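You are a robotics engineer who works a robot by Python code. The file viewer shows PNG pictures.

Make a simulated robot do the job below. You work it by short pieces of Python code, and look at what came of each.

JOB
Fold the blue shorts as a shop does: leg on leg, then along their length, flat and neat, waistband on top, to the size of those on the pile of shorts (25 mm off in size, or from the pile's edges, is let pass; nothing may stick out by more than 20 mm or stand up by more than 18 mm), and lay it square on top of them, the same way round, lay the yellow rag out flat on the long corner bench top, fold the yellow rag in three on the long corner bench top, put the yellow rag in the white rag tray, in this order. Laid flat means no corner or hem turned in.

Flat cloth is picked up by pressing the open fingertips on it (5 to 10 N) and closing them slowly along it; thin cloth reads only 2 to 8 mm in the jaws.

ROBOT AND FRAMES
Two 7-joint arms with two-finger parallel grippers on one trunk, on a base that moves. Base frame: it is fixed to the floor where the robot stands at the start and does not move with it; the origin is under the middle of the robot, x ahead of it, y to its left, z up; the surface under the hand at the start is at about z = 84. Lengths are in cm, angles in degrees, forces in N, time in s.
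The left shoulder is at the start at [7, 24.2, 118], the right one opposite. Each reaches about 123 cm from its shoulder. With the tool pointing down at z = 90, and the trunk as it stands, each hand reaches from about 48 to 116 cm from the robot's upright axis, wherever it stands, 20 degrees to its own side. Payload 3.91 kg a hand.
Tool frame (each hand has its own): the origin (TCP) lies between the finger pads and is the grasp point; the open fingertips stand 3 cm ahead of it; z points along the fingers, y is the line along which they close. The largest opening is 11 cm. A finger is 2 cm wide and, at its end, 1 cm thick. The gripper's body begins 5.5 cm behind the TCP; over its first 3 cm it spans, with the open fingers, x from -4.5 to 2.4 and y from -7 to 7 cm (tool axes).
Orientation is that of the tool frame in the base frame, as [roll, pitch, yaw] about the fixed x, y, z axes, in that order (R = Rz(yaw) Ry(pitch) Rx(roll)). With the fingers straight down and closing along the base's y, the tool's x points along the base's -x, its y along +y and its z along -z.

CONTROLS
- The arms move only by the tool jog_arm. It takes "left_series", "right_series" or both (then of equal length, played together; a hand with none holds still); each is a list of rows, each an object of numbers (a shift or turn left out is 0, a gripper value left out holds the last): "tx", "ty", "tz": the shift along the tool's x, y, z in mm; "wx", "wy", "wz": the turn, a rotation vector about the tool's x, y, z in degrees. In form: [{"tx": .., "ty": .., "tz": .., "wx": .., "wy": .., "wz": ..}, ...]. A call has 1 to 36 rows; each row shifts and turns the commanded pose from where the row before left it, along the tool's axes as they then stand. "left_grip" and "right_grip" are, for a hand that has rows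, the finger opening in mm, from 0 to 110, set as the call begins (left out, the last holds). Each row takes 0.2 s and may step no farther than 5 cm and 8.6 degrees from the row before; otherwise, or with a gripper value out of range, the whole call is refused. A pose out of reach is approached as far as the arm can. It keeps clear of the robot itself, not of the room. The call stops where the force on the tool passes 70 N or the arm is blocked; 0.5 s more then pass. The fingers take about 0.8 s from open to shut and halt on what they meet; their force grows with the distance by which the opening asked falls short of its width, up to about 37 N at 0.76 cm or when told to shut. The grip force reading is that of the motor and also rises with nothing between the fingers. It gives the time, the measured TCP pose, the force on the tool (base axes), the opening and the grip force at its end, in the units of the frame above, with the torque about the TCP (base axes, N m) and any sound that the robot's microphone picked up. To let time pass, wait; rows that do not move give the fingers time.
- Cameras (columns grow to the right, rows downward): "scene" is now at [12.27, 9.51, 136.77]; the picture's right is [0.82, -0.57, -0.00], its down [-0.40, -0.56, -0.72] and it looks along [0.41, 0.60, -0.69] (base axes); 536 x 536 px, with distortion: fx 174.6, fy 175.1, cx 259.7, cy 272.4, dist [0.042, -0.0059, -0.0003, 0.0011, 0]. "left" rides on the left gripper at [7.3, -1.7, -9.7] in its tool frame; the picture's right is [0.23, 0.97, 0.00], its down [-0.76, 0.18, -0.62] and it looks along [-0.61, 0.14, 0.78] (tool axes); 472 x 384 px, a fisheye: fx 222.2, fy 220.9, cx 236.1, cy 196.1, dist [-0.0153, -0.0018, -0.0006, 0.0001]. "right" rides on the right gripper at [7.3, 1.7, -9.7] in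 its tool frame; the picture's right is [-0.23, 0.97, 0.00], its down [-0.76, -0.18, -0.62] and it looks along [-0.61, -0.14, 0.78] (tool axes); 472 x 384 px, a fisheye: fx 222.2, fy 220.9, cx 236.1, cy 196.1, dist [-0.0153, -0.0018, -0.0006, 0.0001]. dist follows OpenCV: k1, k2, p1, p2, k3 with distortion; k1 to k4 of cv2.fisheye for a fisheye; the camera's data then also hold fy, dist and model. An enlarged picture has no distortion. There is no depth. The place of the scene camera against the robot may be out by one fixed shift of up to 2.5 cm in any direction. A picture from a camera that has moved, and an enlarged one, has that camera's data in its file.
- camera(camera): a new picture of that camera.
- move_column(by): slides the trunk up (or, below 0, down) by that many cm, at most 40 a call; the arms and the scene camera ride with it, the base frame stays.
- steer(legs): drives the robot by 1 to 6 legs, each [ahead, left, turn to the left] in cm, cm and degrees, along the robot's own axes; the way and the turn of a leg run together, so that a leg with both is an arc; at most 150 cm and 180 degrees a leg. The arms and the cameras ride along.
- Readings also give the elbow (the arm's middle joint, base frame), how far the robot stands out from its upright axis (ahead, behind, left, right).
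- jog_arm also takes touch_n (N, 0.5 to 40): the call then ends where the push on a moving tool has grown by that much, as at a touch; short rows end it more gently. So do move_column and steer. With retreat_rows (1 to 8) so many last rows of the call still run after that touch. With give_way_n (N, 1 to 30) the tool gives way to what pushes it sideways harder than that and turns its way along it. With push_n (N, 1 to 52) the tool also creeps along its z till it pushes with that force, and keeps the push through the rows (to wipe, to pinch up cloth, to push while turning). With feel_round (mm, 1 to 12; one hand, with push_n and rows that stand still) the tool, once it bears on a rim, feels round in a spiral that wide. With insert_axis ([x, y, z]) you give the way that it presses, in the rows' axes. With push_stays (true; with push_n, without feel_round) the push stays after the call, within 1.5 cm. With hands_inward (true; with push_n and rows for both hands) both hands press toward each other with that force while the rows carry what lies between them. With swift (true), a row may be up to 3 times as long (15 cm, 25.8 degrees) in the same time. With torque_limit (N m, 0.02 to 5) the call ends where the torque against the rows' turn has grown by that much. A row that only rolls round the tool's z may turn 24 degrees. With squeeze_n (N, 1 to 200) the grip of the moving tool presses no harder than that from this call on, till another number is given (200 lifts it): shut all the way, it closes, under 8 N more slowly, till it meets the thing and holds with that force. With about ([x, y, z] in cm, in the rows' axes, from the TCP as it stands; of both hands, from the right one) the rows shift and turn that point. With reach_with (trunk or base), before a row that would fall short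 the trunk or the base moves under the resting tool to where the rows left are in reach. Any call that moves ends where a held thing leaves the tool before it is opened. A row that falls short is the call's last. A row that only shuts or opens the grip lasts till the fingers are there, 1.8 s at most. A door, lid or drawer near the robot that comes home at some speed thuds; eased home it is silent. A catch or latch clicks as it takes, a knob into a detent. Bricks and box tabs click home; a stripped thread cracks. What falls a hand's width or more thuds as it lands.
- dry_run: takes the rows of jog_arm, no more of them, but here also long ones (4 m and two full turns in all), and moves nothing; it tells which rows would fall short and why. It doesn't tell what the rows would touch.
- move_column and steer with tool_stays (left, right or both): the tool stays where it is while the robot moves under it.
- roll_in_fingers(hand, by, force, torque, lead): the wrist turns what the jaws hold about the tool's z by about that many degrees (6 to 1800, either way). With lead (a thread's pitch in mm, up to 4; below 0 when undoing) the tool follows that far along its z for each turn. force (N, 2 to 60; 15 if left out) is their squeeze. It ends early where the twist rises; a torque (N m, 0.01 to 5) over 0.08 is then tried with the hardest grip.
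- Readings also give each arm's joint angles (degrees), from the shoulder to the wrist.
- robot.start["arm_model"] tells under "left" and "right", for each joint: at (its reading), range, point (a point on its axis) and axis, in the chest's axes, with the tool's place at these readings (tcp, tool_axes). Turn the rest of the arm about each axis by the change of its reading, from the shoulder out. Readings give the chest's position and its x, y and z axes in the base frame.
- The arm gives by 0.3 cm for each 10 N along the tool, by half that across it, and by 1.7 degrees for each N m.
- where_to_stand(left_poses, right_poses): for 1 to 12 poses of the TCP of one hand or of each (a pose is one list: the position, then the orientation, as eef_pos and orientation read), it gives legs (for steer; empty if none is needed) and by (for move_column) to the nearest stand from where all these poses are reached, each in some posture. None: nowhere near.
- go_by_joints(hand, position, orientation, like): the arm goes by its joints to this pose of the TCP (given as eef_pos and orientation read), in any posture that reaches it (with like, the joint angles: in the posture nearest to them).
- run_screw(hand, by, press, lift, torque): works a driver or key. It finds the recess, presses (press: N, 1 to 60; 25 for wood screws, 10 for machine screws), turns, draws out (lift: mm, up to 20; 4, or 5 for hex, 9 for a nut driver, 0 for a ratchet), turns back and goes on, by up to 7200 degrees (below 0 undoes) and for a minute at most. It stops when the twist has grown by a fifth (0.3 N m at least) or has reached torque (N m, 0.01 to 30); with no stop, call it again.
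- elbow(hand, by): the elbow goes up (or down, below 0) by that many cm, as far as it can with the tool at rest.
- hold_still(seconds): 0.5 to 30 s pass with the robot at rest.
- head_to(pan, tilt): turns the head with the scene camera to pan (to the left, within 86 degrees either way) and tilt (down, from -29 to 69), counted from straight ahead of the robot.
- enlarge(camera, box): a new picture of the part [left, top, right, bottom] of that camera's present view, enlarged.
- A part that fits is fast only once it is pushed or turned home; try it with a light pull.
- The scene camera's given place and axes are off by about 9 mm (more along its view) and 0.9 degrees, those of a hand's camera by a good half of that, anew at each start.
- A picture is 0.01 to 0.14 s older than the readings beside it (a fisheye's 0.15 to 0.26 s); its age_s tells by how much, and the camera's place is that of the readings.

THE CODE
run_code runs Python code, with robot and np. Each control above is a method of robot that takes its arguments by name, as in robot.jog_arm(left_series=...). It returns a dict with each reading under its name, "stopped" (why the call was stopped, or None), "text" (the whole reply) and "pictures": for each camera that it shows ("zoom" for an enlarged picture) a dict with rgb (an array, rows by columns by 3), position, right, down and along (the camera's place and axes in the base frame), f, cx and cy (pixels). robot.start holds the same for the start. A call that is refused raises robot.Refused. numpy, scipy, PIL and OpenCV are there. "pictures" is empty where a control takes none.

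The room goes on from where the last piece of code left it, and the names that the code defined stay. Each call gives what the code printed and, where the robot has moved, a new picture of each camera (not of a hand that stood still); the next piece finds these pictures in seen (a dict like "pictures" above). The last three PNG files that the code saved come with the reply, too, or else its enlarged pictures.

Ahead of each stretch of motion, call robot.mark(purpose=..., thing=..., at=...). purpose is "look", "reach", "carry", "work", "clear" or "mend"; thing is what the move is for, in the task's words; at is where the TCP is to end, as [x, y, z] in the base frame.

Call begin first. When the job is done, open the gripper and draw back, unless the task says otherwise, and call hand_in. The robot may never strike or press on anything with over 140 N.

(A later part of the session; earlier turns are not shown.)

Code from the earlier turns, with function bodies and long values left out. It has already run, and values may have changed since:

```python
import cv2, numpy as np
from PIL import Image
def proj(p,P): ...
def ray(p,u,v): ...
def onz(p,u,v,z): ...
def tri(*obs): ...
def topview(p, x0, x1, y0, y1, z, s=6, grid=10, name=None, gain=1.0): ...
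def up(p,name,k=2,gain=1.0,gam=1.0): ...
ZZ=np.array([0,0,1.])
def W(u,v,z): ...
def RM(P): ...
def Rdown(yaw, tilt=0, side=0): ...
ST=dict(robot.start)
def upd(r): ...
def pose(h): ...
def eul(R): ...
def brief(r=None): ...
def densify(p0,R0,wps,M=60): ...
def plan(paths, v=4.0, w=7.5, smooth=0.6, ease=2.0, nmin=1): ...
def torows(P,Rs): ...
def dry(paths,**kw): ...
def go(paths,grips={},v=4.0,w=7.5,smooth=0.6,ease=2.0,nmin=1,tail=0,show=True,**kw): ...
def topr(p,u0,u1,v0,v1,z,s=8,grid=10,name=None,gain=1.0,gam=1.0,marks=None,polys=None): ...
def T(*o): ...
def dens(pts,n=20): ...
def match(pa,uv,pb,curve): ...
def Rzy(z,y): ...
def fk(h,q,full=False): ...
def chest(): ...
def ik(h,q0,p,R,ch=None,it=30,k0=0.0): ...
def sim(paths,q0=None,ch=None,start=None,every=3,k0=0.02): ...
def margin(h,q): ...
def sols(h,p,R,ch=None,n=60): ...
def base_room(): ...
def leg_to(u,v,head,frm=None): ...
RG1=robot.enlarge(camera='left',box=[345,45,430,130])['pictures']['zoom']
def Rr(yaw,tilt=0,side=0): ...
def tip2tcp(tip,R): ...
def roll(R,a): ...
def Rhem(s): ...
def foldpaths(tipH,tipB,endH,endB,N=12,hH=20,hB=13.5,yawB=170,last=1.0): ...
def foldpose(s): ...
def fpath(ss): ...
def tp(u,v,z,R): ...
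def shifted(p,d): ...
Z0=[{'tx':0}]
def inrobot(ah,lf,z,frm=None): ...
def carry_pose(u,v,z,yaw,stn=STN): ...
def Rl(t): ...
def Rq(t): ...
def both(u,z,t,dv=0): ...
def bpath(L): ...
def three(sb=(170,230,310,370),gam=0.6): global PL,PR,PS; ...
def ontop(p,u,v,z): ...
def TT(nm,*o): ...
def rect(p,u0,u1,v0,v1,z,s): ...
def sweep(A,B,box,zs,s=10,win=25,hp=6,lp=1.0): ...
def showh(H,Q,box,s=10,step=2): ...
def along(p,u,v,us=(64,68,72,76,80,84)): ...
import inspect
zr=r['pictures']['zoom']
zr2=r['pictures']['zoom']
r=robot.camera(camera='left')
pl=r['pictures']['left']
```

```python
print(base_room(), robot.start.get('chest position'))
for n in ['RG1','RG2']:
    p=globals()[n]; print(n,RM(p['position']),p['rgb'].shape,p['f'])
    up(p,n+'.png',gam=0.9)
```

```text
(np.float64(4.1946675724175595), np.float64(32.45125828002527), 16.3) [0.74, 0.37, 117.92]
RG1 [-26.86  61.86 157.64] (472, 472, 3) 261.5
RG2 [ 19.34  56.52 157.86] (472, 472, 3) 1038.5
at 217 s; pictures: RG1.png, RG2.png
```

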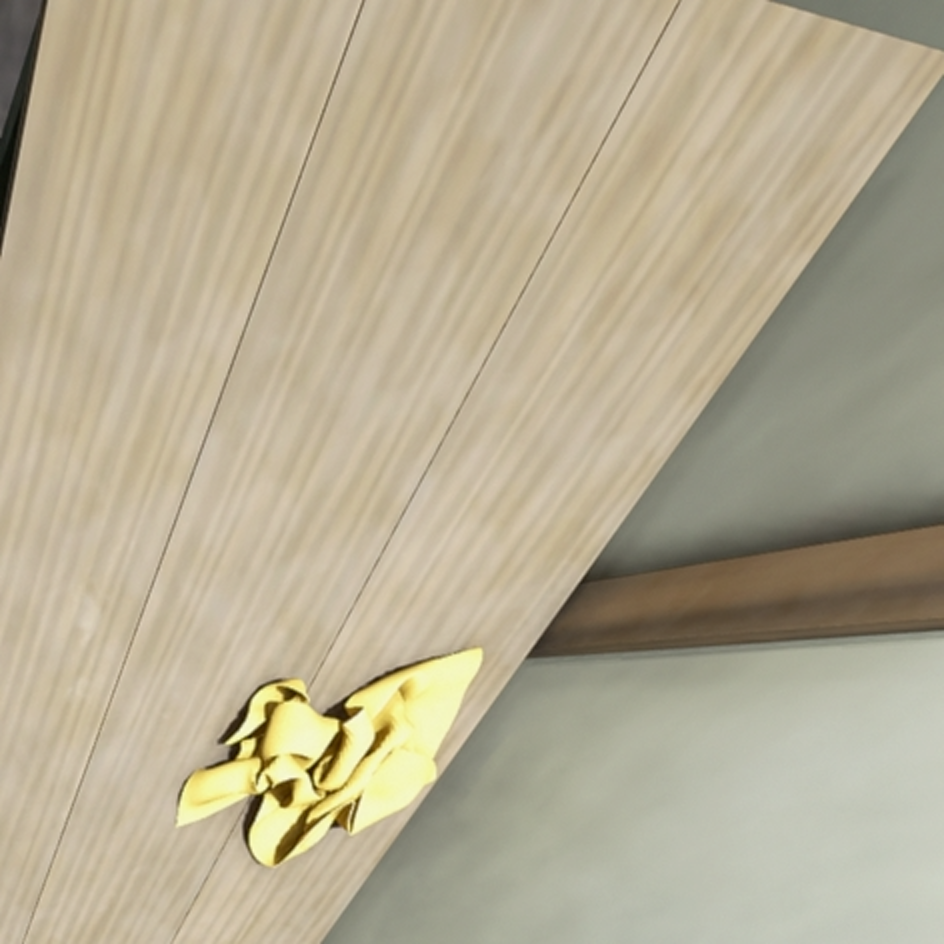

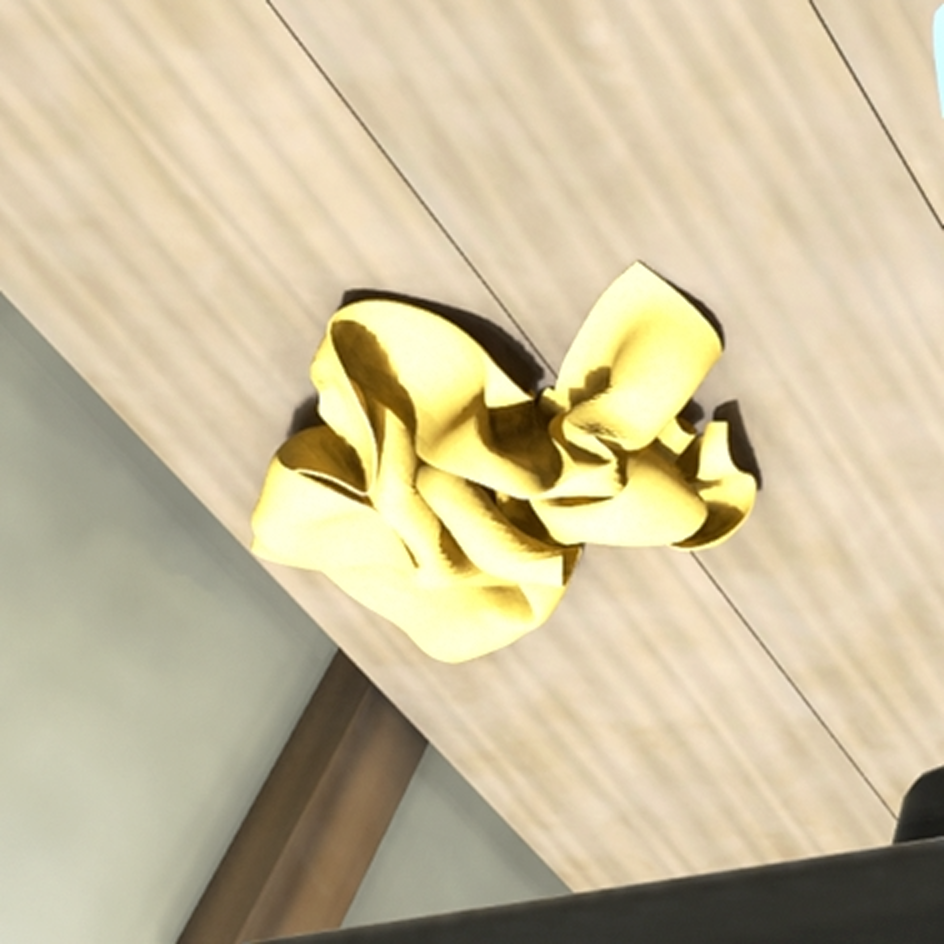

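```python
hd=base_room()[2]
pR,RR=pose('right')
paths={'left':[(W(70,56,105),Rr(3,8)),(inrobot(62,19,110),Rr(hd-4,8)),(inrobot(60,14,110),Rr(hd,8))],
       'right':[(pR-5*RR[:,2]+1.0*ZZ,RR),(W(53,42,101),Rq(50)),(inrobot(56,-18,112),Rr(hd,8))]}
dry(paths); sim(paths);
print(leg_to(-10,26,90))
```

```text
20 rows: every row is in reach
left 0.0 err 0.0 [ 61.  32. -85. 102.  57. -80.  55.] elbow [ 38.  93. 124.] wrist [ 70.  55. 118.]
left 1.0 err 0.0 [ 66.  35. -86. 109.  61. -83.  61.] elbow [ 38.  96. 128.] wrist [ 67.  56. 124.]
left 2.0 err 0.0 [ 68.  54. -87. 125.  64. -82.  68.] elbow [ 25. 106. 134.] wrist [ 56.  68. 129.]
left 3.0 err 0.0 [ 70.  49. -90. 126.  63. -84.  79.] elbow [ 29. 104. 134.] wrist [ 55.  62. 129.]
right 0.0 err 0.0 [  47.   21. -107.  110.  -22. -110.   22.] elbow [ 58.   5. 110.] wrist [38. 49. 97.]
right 1.0 err 0.0 [  20.   22.  -82.  115.  -46. -101.   -2.] elbow [41. -0. 98.] wrist [ 33.  49. 100.]
right 2.0 err 0.0 [  3.  21. -53. 131. -33. -98. -27.] elbow [28. -3. 95.] wrist [ 38.  42. 113.]
right 2.75 err 1.1 [  -1.  -21.   -7.  134.  -34. -113.  -34.] elbow [16. 31. 96.] wrist [ 55.  35. 127.]
right 2.875 err 6.3 [   4.  -21.   -1.  133.  -35. -113.  -31.] elbow [20. 32. 97.] wrist [ 58.  31. 129.]
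right 3.0 err 12.2 [   9.  -21.    6.  133.  -36. -113.  -30.] elbow [24. 32. 97.] wrist [ 61.  27. 131.]
[-14.67, 8.03, 73.7]
at 217 s; pictures: scene
```

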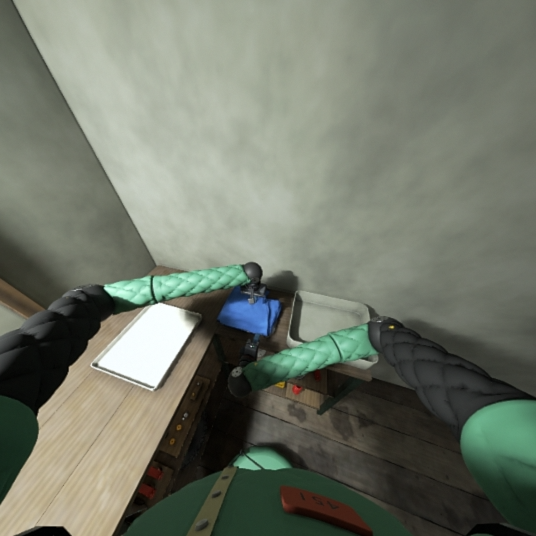

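```python
paths={'left':[(W(71,56,103),Rr(2,8)),(inrobot(65,14,108),Rr(hd-8,8)),(inrobot(62,15,110),Rr(hd,8))],
       'right':[(pR-3*RR[:,2]+1.5*ZZ,RR),(W(56,43,101),Rr(70,0,-40)),(inrobot(60,-20,110),Rr(hd+10,8))]}
r=dry(paths)
if 'every row' in r['text']:
    robot.mark(purpose='clear',thing='blue shorts',at=inrobot(60,-20,110).round(1).tolist())
    go(paths,grips={'left':40,'right':40})
    r=robot.enlarge(camera='scene',box=[212,272,290,350]); zs=r['pictures']['zoom']; SH_END=zs
```

```text
16 rows: every row is in reach
t 222.6 stopped None
  left pos [71.36, 50.52, 110.07] room [ 59.3   64.25 110.07] ori [179.9, 8.4, -176.2] F [-0.3, -0.8, -0.2] w 3.99 gf 0.0 
     q [61.8, 48.8, -79.5, 125.3, 60.2, -89.1, 74.2] elbow [ 26.67 103.46 129.65]
  right pos [72.0, 15.34, 110.15] room [ 67.24  29.97 110.15] ori [179.9, 8.2, -165.6] F [0.9, 0.5, 0.4] w 4.04 gf 0.0 
     q [76.7, 55.3, -97.3, 128.2, 64.5, -77.1, 66.2] elbow [ 61.27 -20.57 138.72]
  robot [10.85, 30.87, 4.3] chest [12.31, 30.83, 146.84]
at 223 s; pictures: scene, right, left, 279_zoom.png
```

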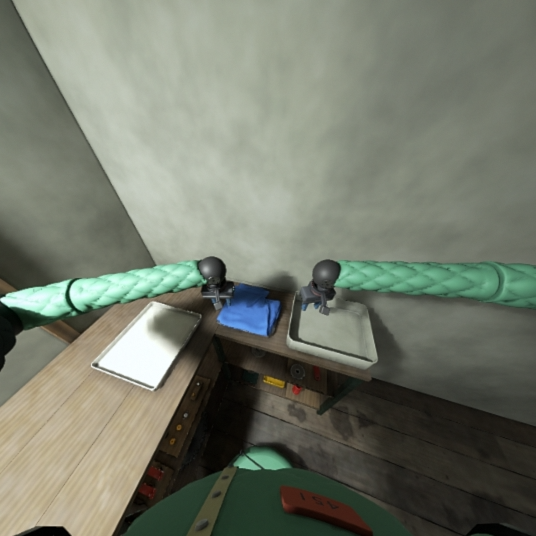

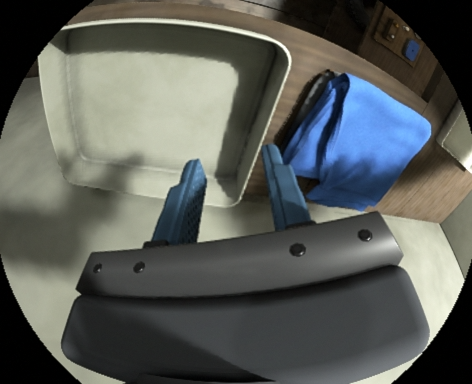

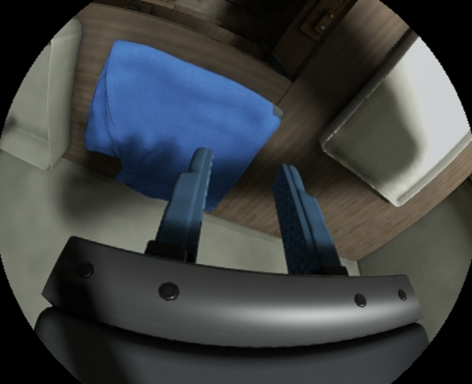

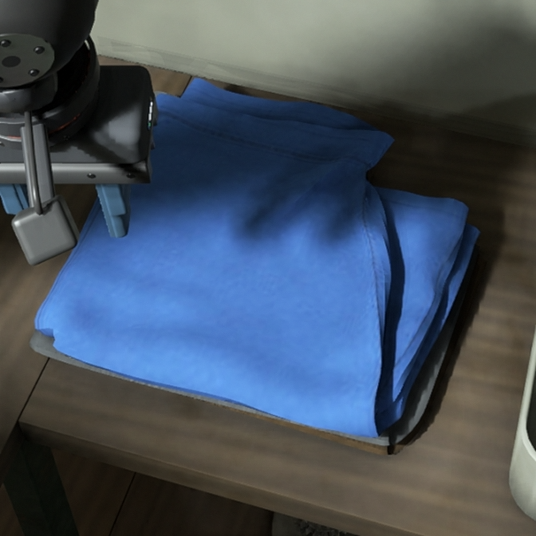

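```python
r=robot.enlarge(camera='right',box=[270,55,440,225]); A=r['pictures']['zoom']
r=robot.enlarge(camera='left',box=[80,25,290,235]); B=r['pictures']['zoom']
up(A,'A.png',gam=0.85); up(B,'B.png',gam=0.85)
print(RM(A['position']),RM(B['position']))
```

```text
[ 58.83  27.64 118.55] [ 51.56  60.2  118.4 ]
at 223 s; pictures: A.png, B.png
```

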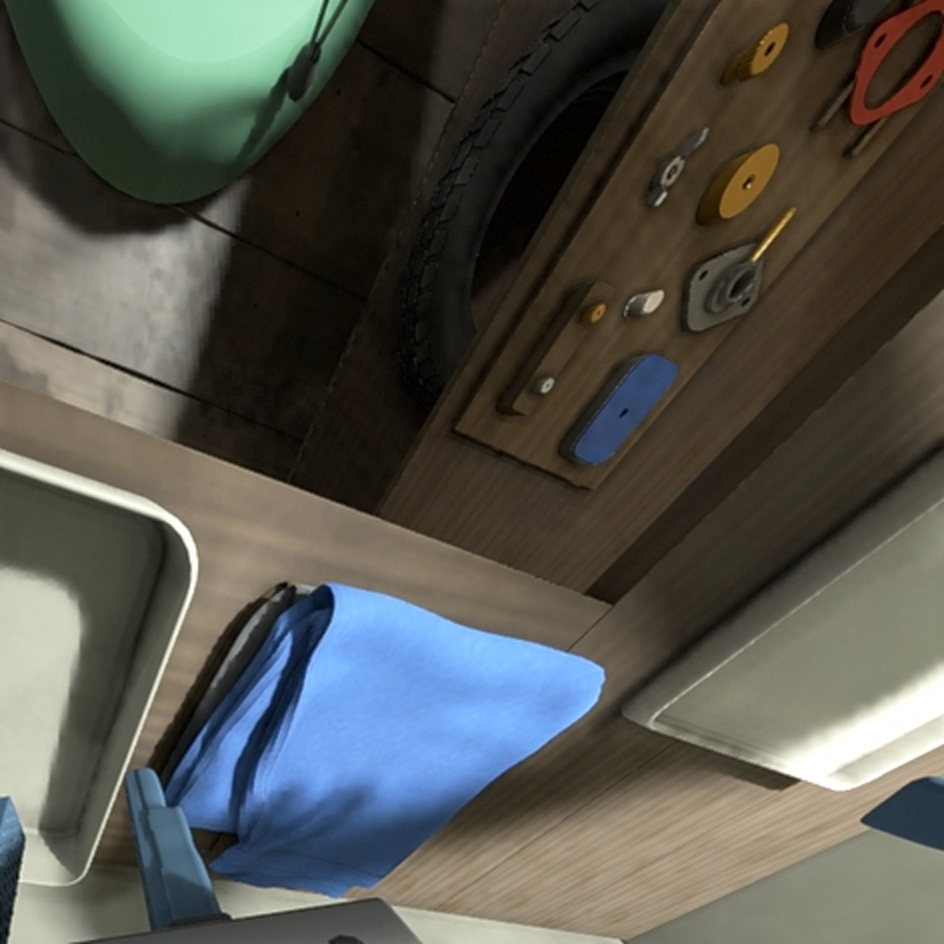

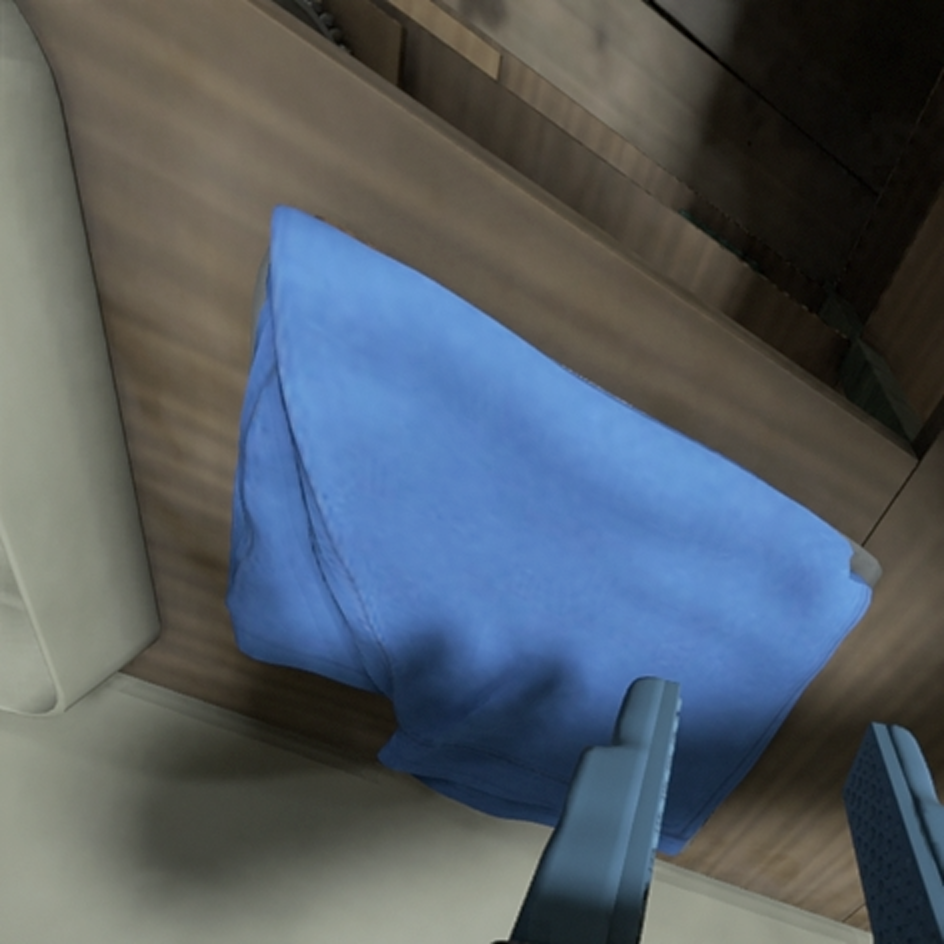

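```python
print(T((A,331/2,586/2),(B,277/2,209/2)))
print(T((A,603/2,672/2),(B,872/2,592/2)))
print(T((A,212/2,868/2),(B,379/2,757/2)))
from scipy.ndimage import gaussian_filter
zsw=np.arange(86.5,92.6,0.25);sc=[]
for z in zsw:
    a=topr(A,58,90,40,74,z,s=6,grid=0).astype(float)[...,2];b=topr(B,58,90,40,74,z,s=6,grid=0).astype(float)[...,2]
    a=np.log(a+5);b=np.log(b+5)
    a=gaussian_filter(a,1.5)-gaussian_filter(a,8);b=gaussian_filter(b,1.5)-gaussian_filter(b,8)
    g=lambda x:gaussian_filter(x,12)
    sc.append(g(a*b)/np.sqrt(g(a*a)*g(b*b)+1e-12))
sc=np.array(sc);zi=zsw[sc.argmax(0)];cf=sc.max(0)
for v in (69,65,61,57,53,49):
    print(v,' '.join('%5.1f(%.1f)'%(zi[int((74-v)*6),int((u-58)*6)],cf[int((74-v)*6),int((u-58)*6)]) for u in (64,67,70,73,76,79,82,85)))
```

```text
(array([60.92, 45.39, 88.89]), [0.16, 0.16])
(array([61.92, 72.96, 86.4 ]), [0.65, 0.65])
(array([87.43, 50.83, 88.33]), [0.31, 0.31])
69  87.2(0.9)  87.2(0.9)  86.8(0.9)  86.5(0.8)  86.5(0.5)  90.8(0.3)  88.8(0.2)  88.5(0.2)
65  86.5(0.9)  86.5(0.9)  87.2(0.4)  91.0(0.2)  91.0(0.4)  90.8(0.2)  90.5(0.1)  90.2(0.1)
61  86.5(0.9)  86.5(0.9)  88.2(0.6)  88.8(0.6)  89.0(0.7)  89.0(0.6)  88.5(0.3)  89.2(0.2)
57  86.5(0.9)  86.5(0.9)  88.2(0.9)  88.5(0.9)  88.8(0.8)  88.8(0.7)  88.5(0.5)  87.5(0.4)
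53  86.8(0.8)  90.0(0.4)  92.5(0.5)  88.8(0.6)  88.5(0.7)  88.5(0.5)  88.2(0.5)  87.5(0.5)
49  90.5(0.5)  92.0(0.5)  92.5(0.6)  89.0(0.6)  88.8(0.5)  88.8(0.5)  88.5(0.5)  87.5(0.5)
at 223 s; pictures: none, as the robot has not moved
```

```python
a=topr(A,58,92,39,75,89,s=20,grid=2,gam=0.75);b=topr(B,58,92,39,75,89,s=20,grid=2,gam=0.75)
Image.fromarray(np.hstack([a,b])).save('ab.png')
```

```text
at 223 s; pictures: ab.png
```

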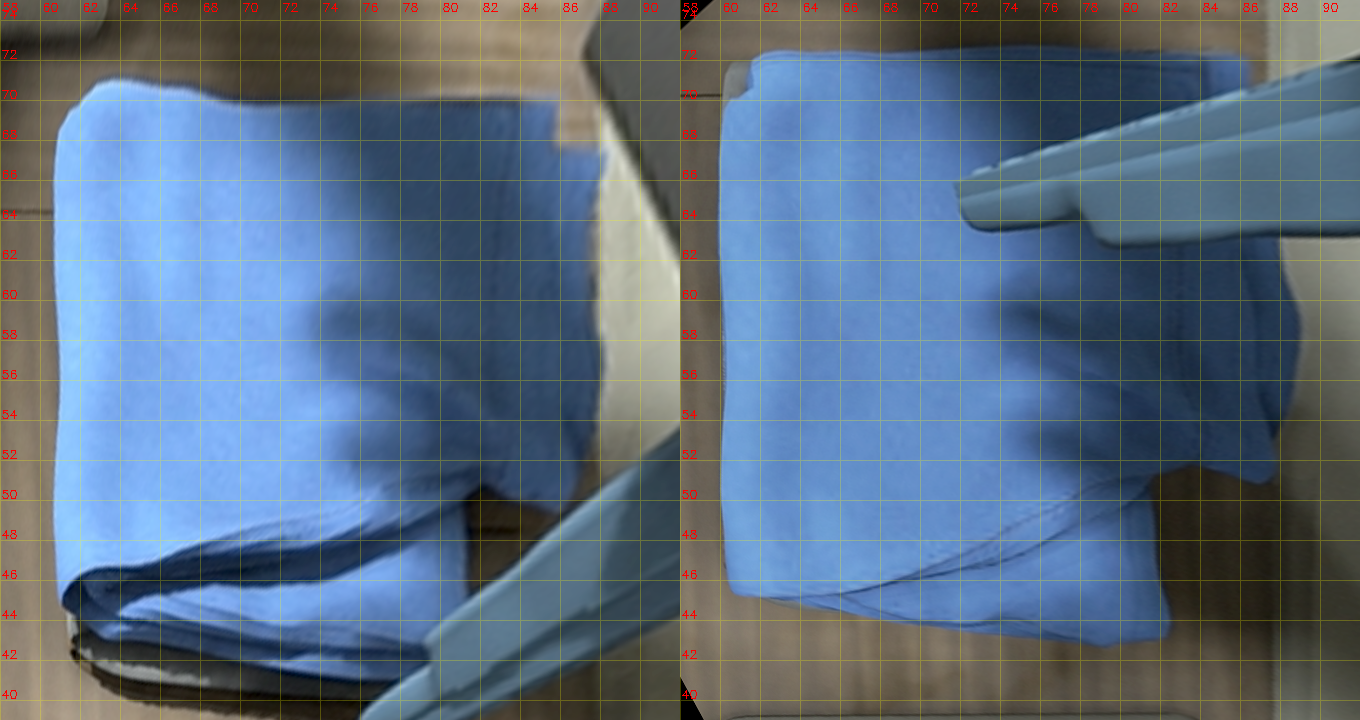

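```python
def zoomat(cam,P,half):
    p=robot.camera(camera=cam)['pictures'][cam];c=proj(p,P)
    return robot.enlarge(camera=cam,box=[float(c[0]-half),float(c[1]-half),float(c[0]+half),float(c[1]+half)])['pictures']['zoom']
P=W(67,47,89.5)
A2=zoomat('right',P,40);B2=zoomat('left',P,40);C2=zoomat('scene',P,22)
def mk(p,pts,k=2,gam=0.7):
    im=cv2.resize((((p['rgb']/255.)**gam)*255).astype(np.uint8),None,fx=k,fy=k,interpolation=cv2.INTER_CUBIC)
    for P in pts:
        c=proj(p,P);cv2.circle(im,(int((c[0]+.5)*k),int((c[1]+.5)*k)),3,(255,0,0),-1)
    return im
# the top edge as seen in A, set at several heights
edge=[(61.2,45.4),(62,46.3),(63.5,46.65),(65.5,46.75),(67,47.4),(70,48.5),(73,49.3),(76,50.2)]
def lift(p,u,v,z0,z):
    o=p['position'];P=W(u,v,z0);return o+(P-o)*(z-o[2])/(z0-o[2])
pts=[lift(A,u,v,89,z) for u,v in edge for z in (89,89.5,90,90.5,91)]
Image.fromarray(mk(A2,pts)).save('a.png');Image.fromarray(mk(B2,pts)).save('b.png');Image.fromarray(mk(zr,pts)).save('c.png')
```

```text
at 223 s; pictures: a.png, b.png, c.png
```

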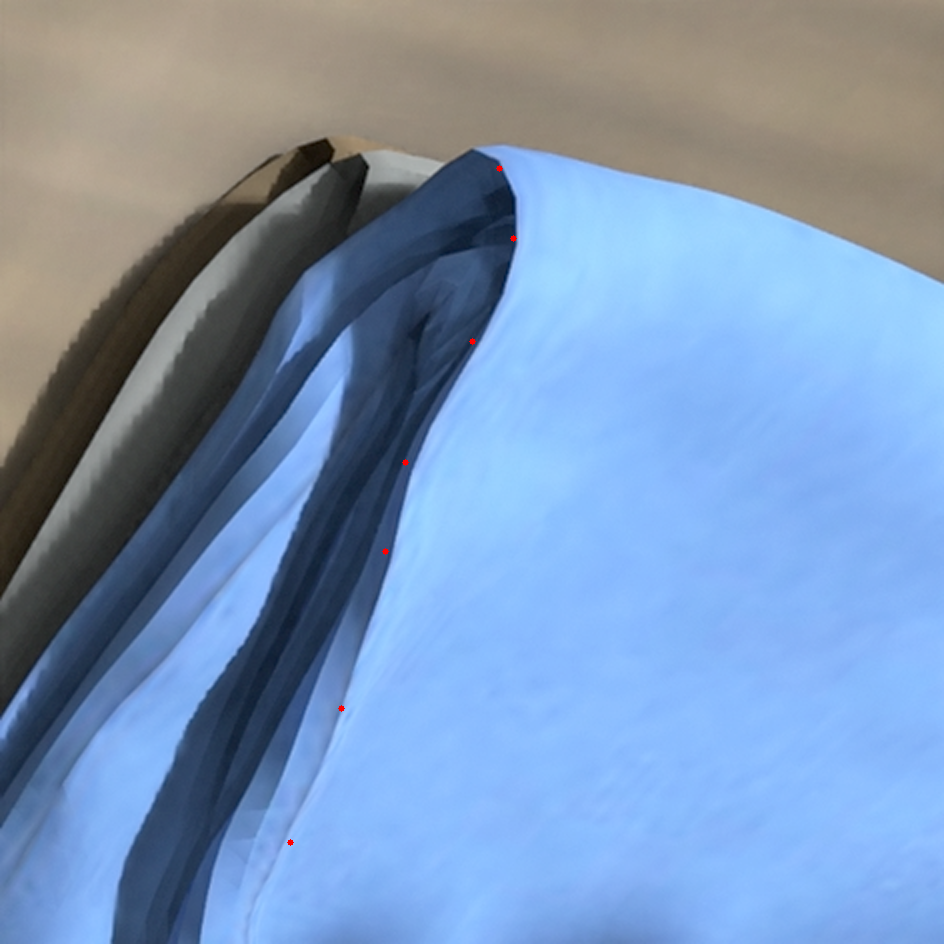

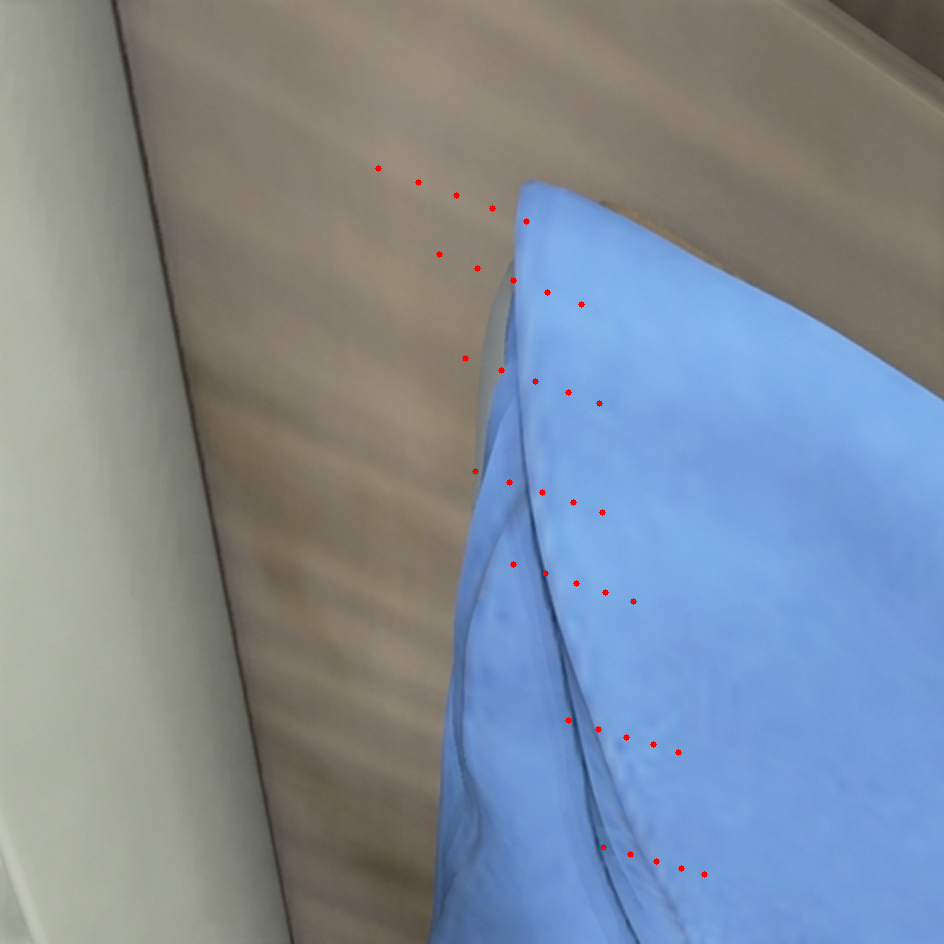

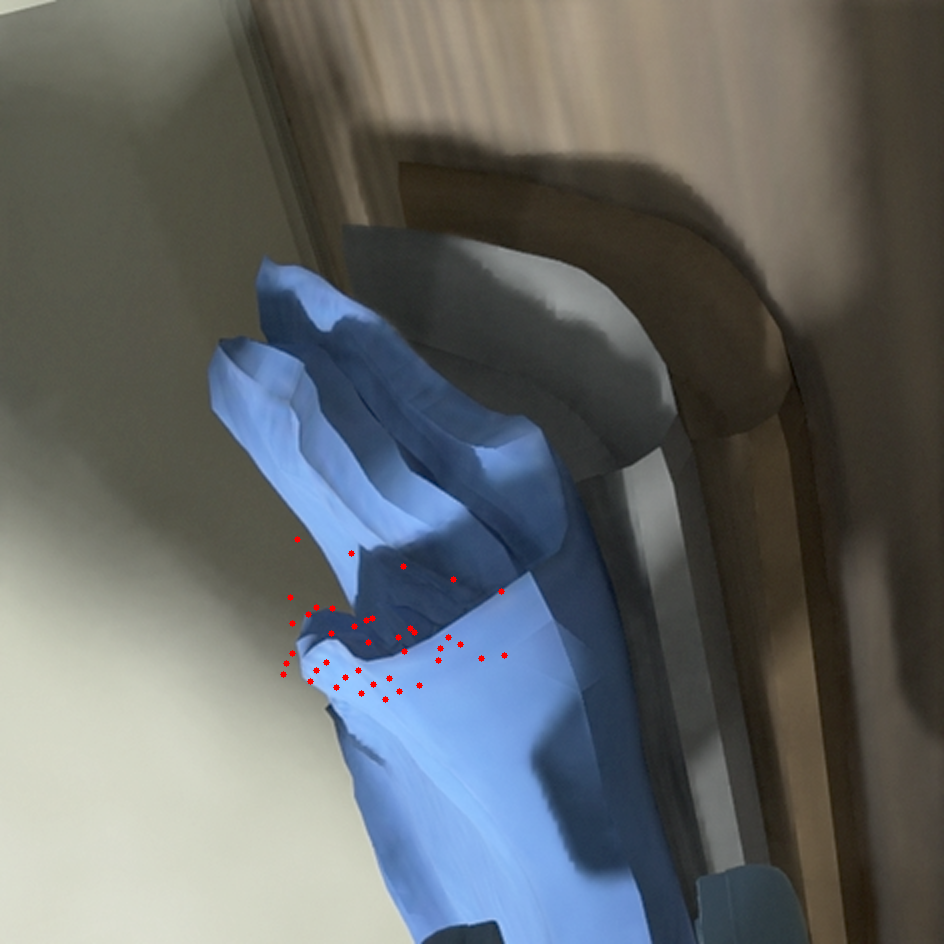

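```python
R=Rr(20,6)
pA=pose('right')
robot.mark(purpose='work',thing='blue shorts: press the hip edge at the fold flat',at=tp(66,47.1,88,R)[0].round(1).tolist())
go({'right':[tp(66.3,44,99,R),tp(66,47.1,94,R),tp(66,47.1,91.6,R)]},grips={'right':0},v=4,show=False)
r=go({'right':[tp(66,47.1,86.8,R)]},v=0.5,ease=0,touch_n=8,show=False); print(r['stopped'],r['right_ft_force'])
upd(robot.jog_arm(right_series=Z0*6,push_n=10))
print(RM(pose('right')[0]+3*pose('right')[1][:,2]), ST['right_ft_force'])
robot.mark(purpose='clear',thing='blue shorts',at=pA[0].round(1).tolist())
go({'right':[tp(66,47.1,92,R),tp(66.3,44,99,R),pA]},v=4)
P=W(67,47,89.5)
A3=zoomat('right',P,40);B3=zoomat('left',P,40)
Image.fromarray(mk(A3,pts)).save('a.png');Image.fromarray(mk(B3,pts)).save('b.png')
```

```text
stopped in row 9 (right hand): the force on the tool changed by as much as was asked; the commanded pose now lies on the row's line, as far along as the tool got [0.1, -1.2, 4.6]
[66.1  47.15 88.24] [-0.3, -2.1, 9.3]
t 232.4 stopped None
  left pos [71.39, 50.48, 110.02] room [ 59.33  64.22 110.02] ori [179.8, 8.4, -176.2] F [-0.4, 0.7, -0.2] w 3.99 gf 0.2 
     q [61.7, 48.9, -79.5, 125.3, 60.1, -89.0, 74.1] elbow [ 26.56 103.92 129.55]
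  right pos [72.08, 15.47, 109.58] room [ 67.29  30.12 109.58] ori [179.5, 8.1, -166.2] F [0.6, -1.5, 0.4] w 0.0 gf 27.2 
     q [75.9, 55.1, -97.2, 127.8, 64.2, -76.6, 66.5] elbow [ 60.82 -20.27 138.55]
  robot [10.85, 30.87, 4.3] chest [12.21, 30.68, 147.15]
at 232 s; pictures: scene, right, a.png, b.png
```

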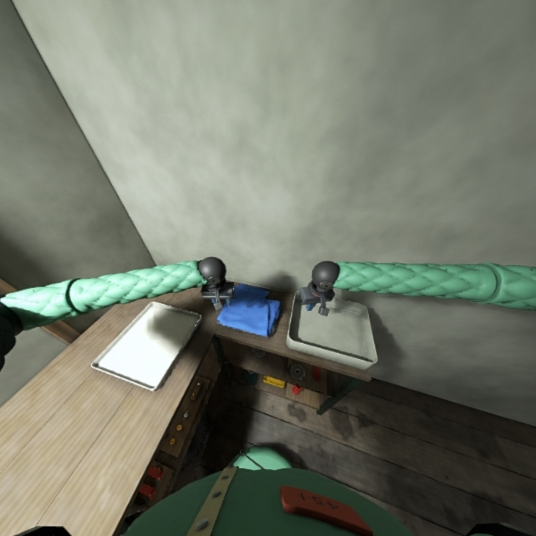

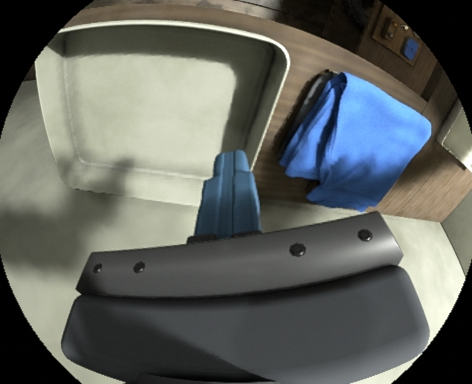

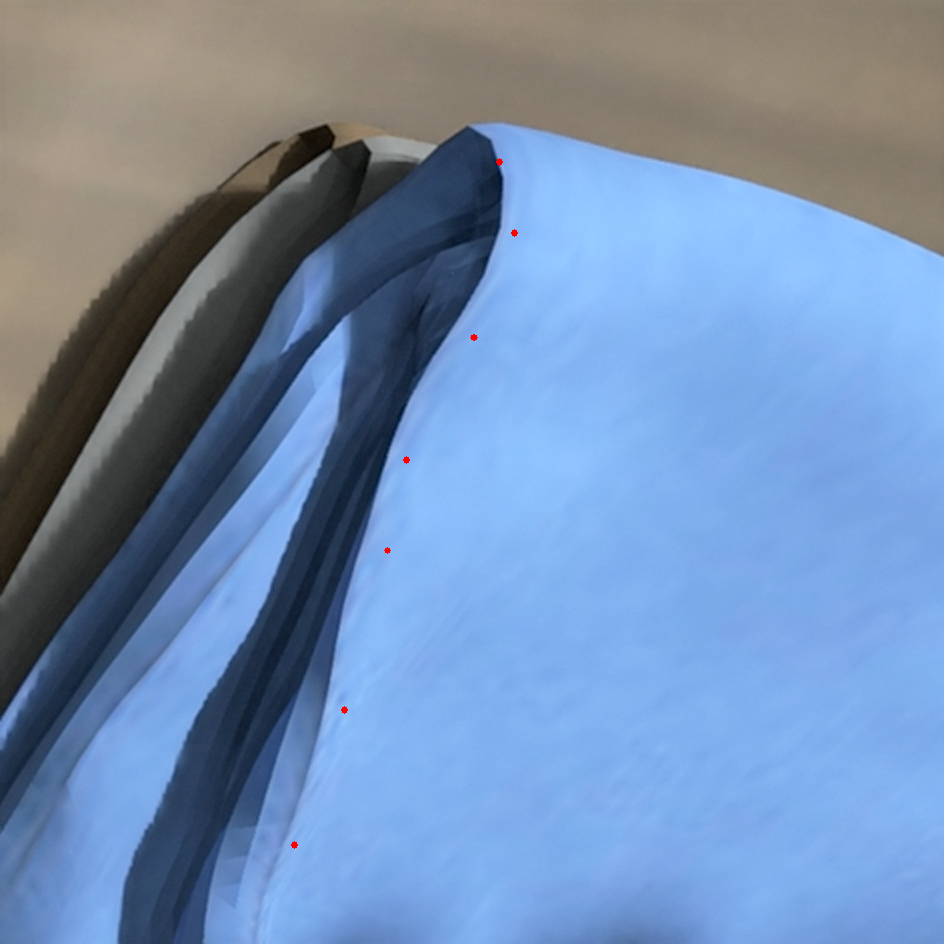

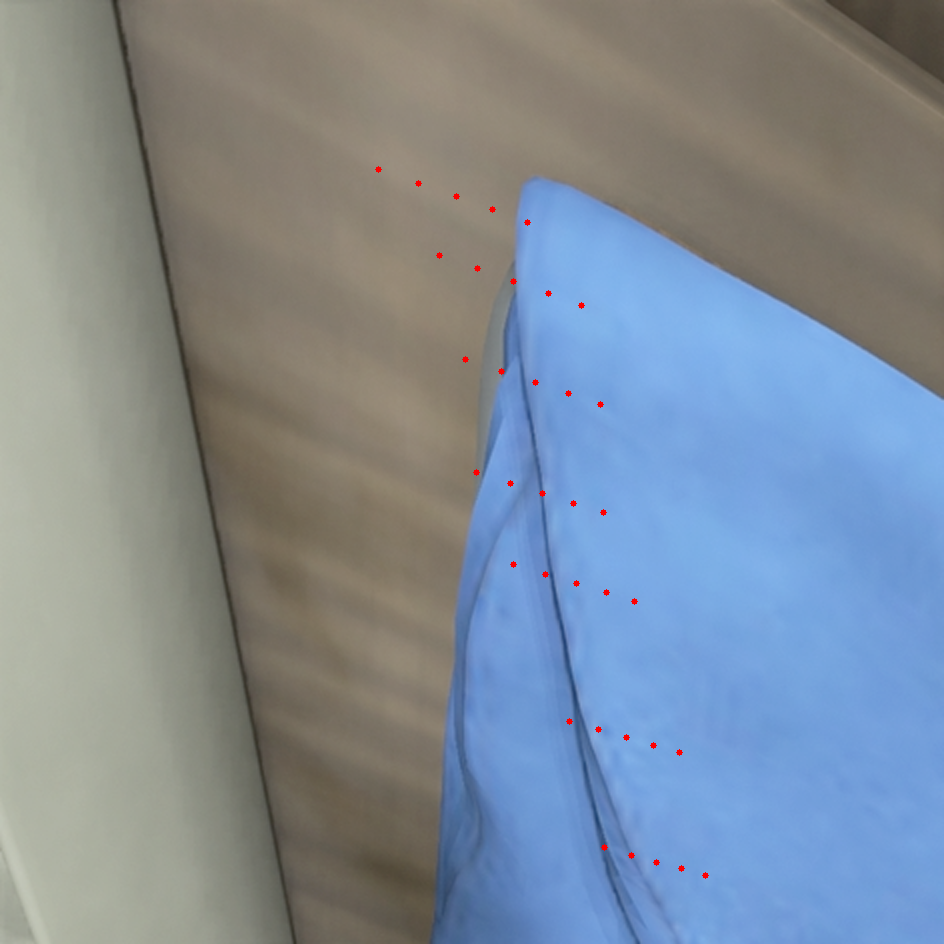

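```python
robot.mark(purpose='reach',thing='yellow rag',at=W(-22,106,87).round(1).tolist())
r=upd(robot.steer(legs=[leg_to(-10,26,90)])); brief(r); print(base_room())
S=robot.camera(camera='scene')['pictures']['scene']
RS=zoomat('scene',W(-28,117,85),32)
RL=zoomat('left',W(-28,117,85),60)
up(RS,'a.png');up(RL,'b.png')
```

```text
t 236.5 stopped None
  left pos [-7.47, 90.73, 110.09] room [-26.17  87.19 110.09] ori [180.0, 8.3, -101.2] F [-0.4, 0.8, -0.2] w 3.99 gf 0.0 
     q [61.7, 48.9, -79.5, 125.3, 60.1, -89.0, 74.1] elbow [-73.3   65.83 129.69]
  right pos [26.33, 82.29, 109.6] room [  8.65  85.97 109.6 ] ori [179.5, 7.9, -90.7] F [0.3, 0.7, 0.1] w 0.0 gf 26.6 
     q [76.0, 55.2, -97.2, 127.8, 64.4, -76.6, 66.0] elbow [ 55.87  66.93 138.46]
  robot [-4.01, 26.94, 79.1] chest [-3.86, 28.35, 146.92]
(np.float64(-9.523512829572997), np.float64(25.517570483589513), 91.1)
at 236 s; pictures: scene, right, left, a.png, b.png
```

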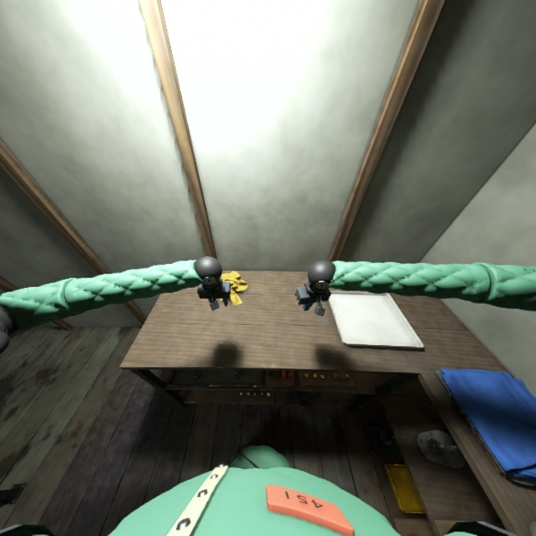

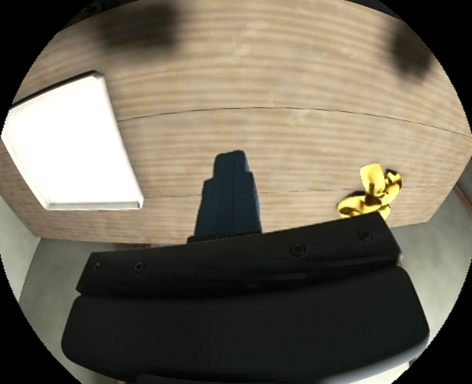

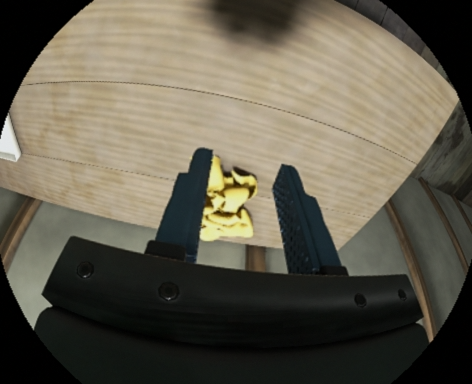

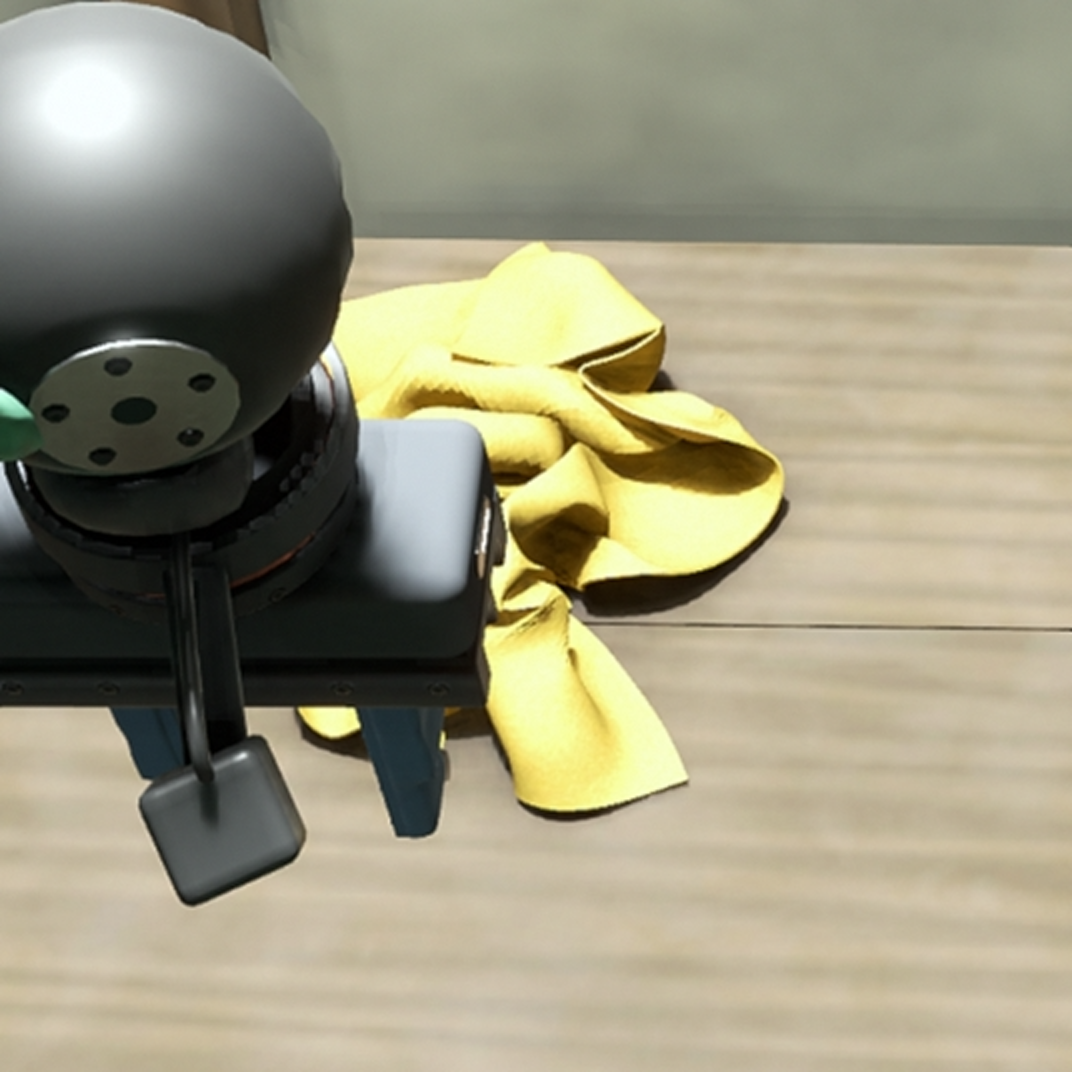

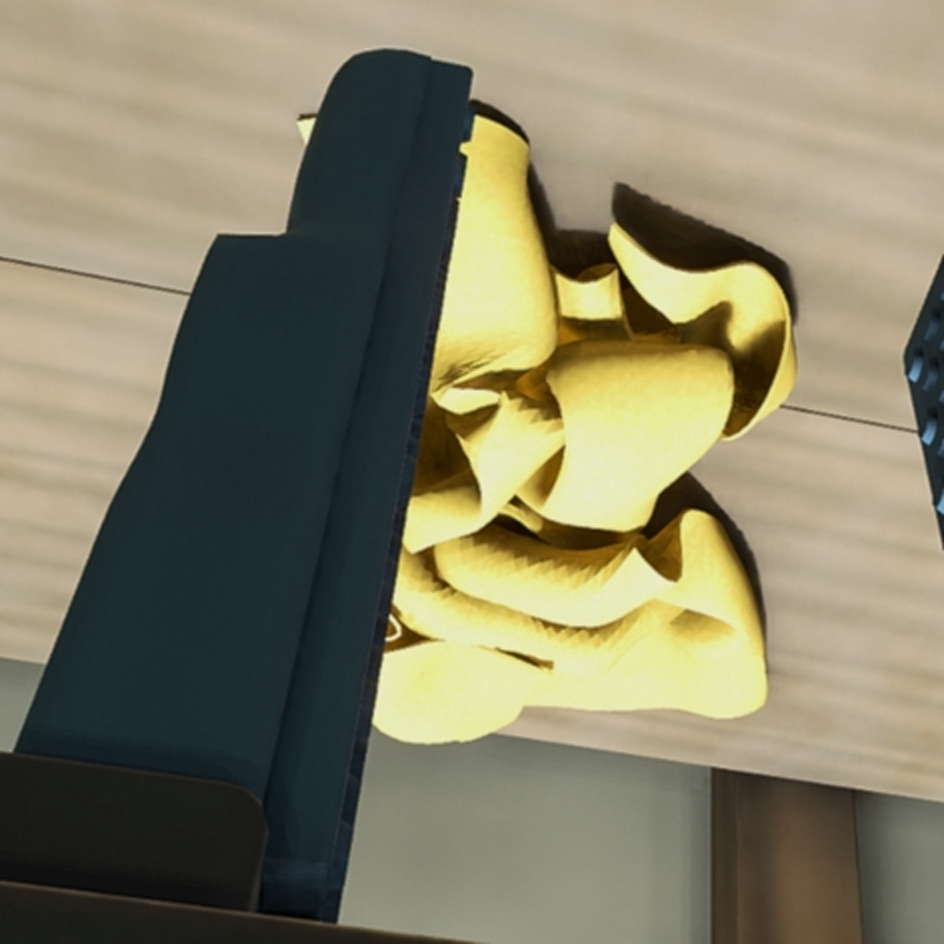

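```python
RR_=zoomat('right',W(-27,111,85),40)
up(RR_,'a.png',gam=1.3)
RL2=zoomat('left',W(-29,110,85),38)
up(RL2,'b.png',gam=1.3)
c=proj(RG1,W(-28,117,85))
im=RG1['rgb'][int(c[1])-70:int(c[1])+70,int(c[0])-90:int(c[0])+90]
Image.fromarray(cv2.resize((((im/255.)**1.5)*255).astype(np.uint8),None,fx=6,fy=6,interpolation=cv2.INTER_CUBIC)).save('c.png')
print(RM(RR_['position']),RM(RL2['position']),RM(RS['position']))
```

```text
[  8.95  77.18 118.29] [-24.49  78.48 118.52] [-10.    43.35 166.11]
at 236 s; pictures: a.png, b.png, c.png
```

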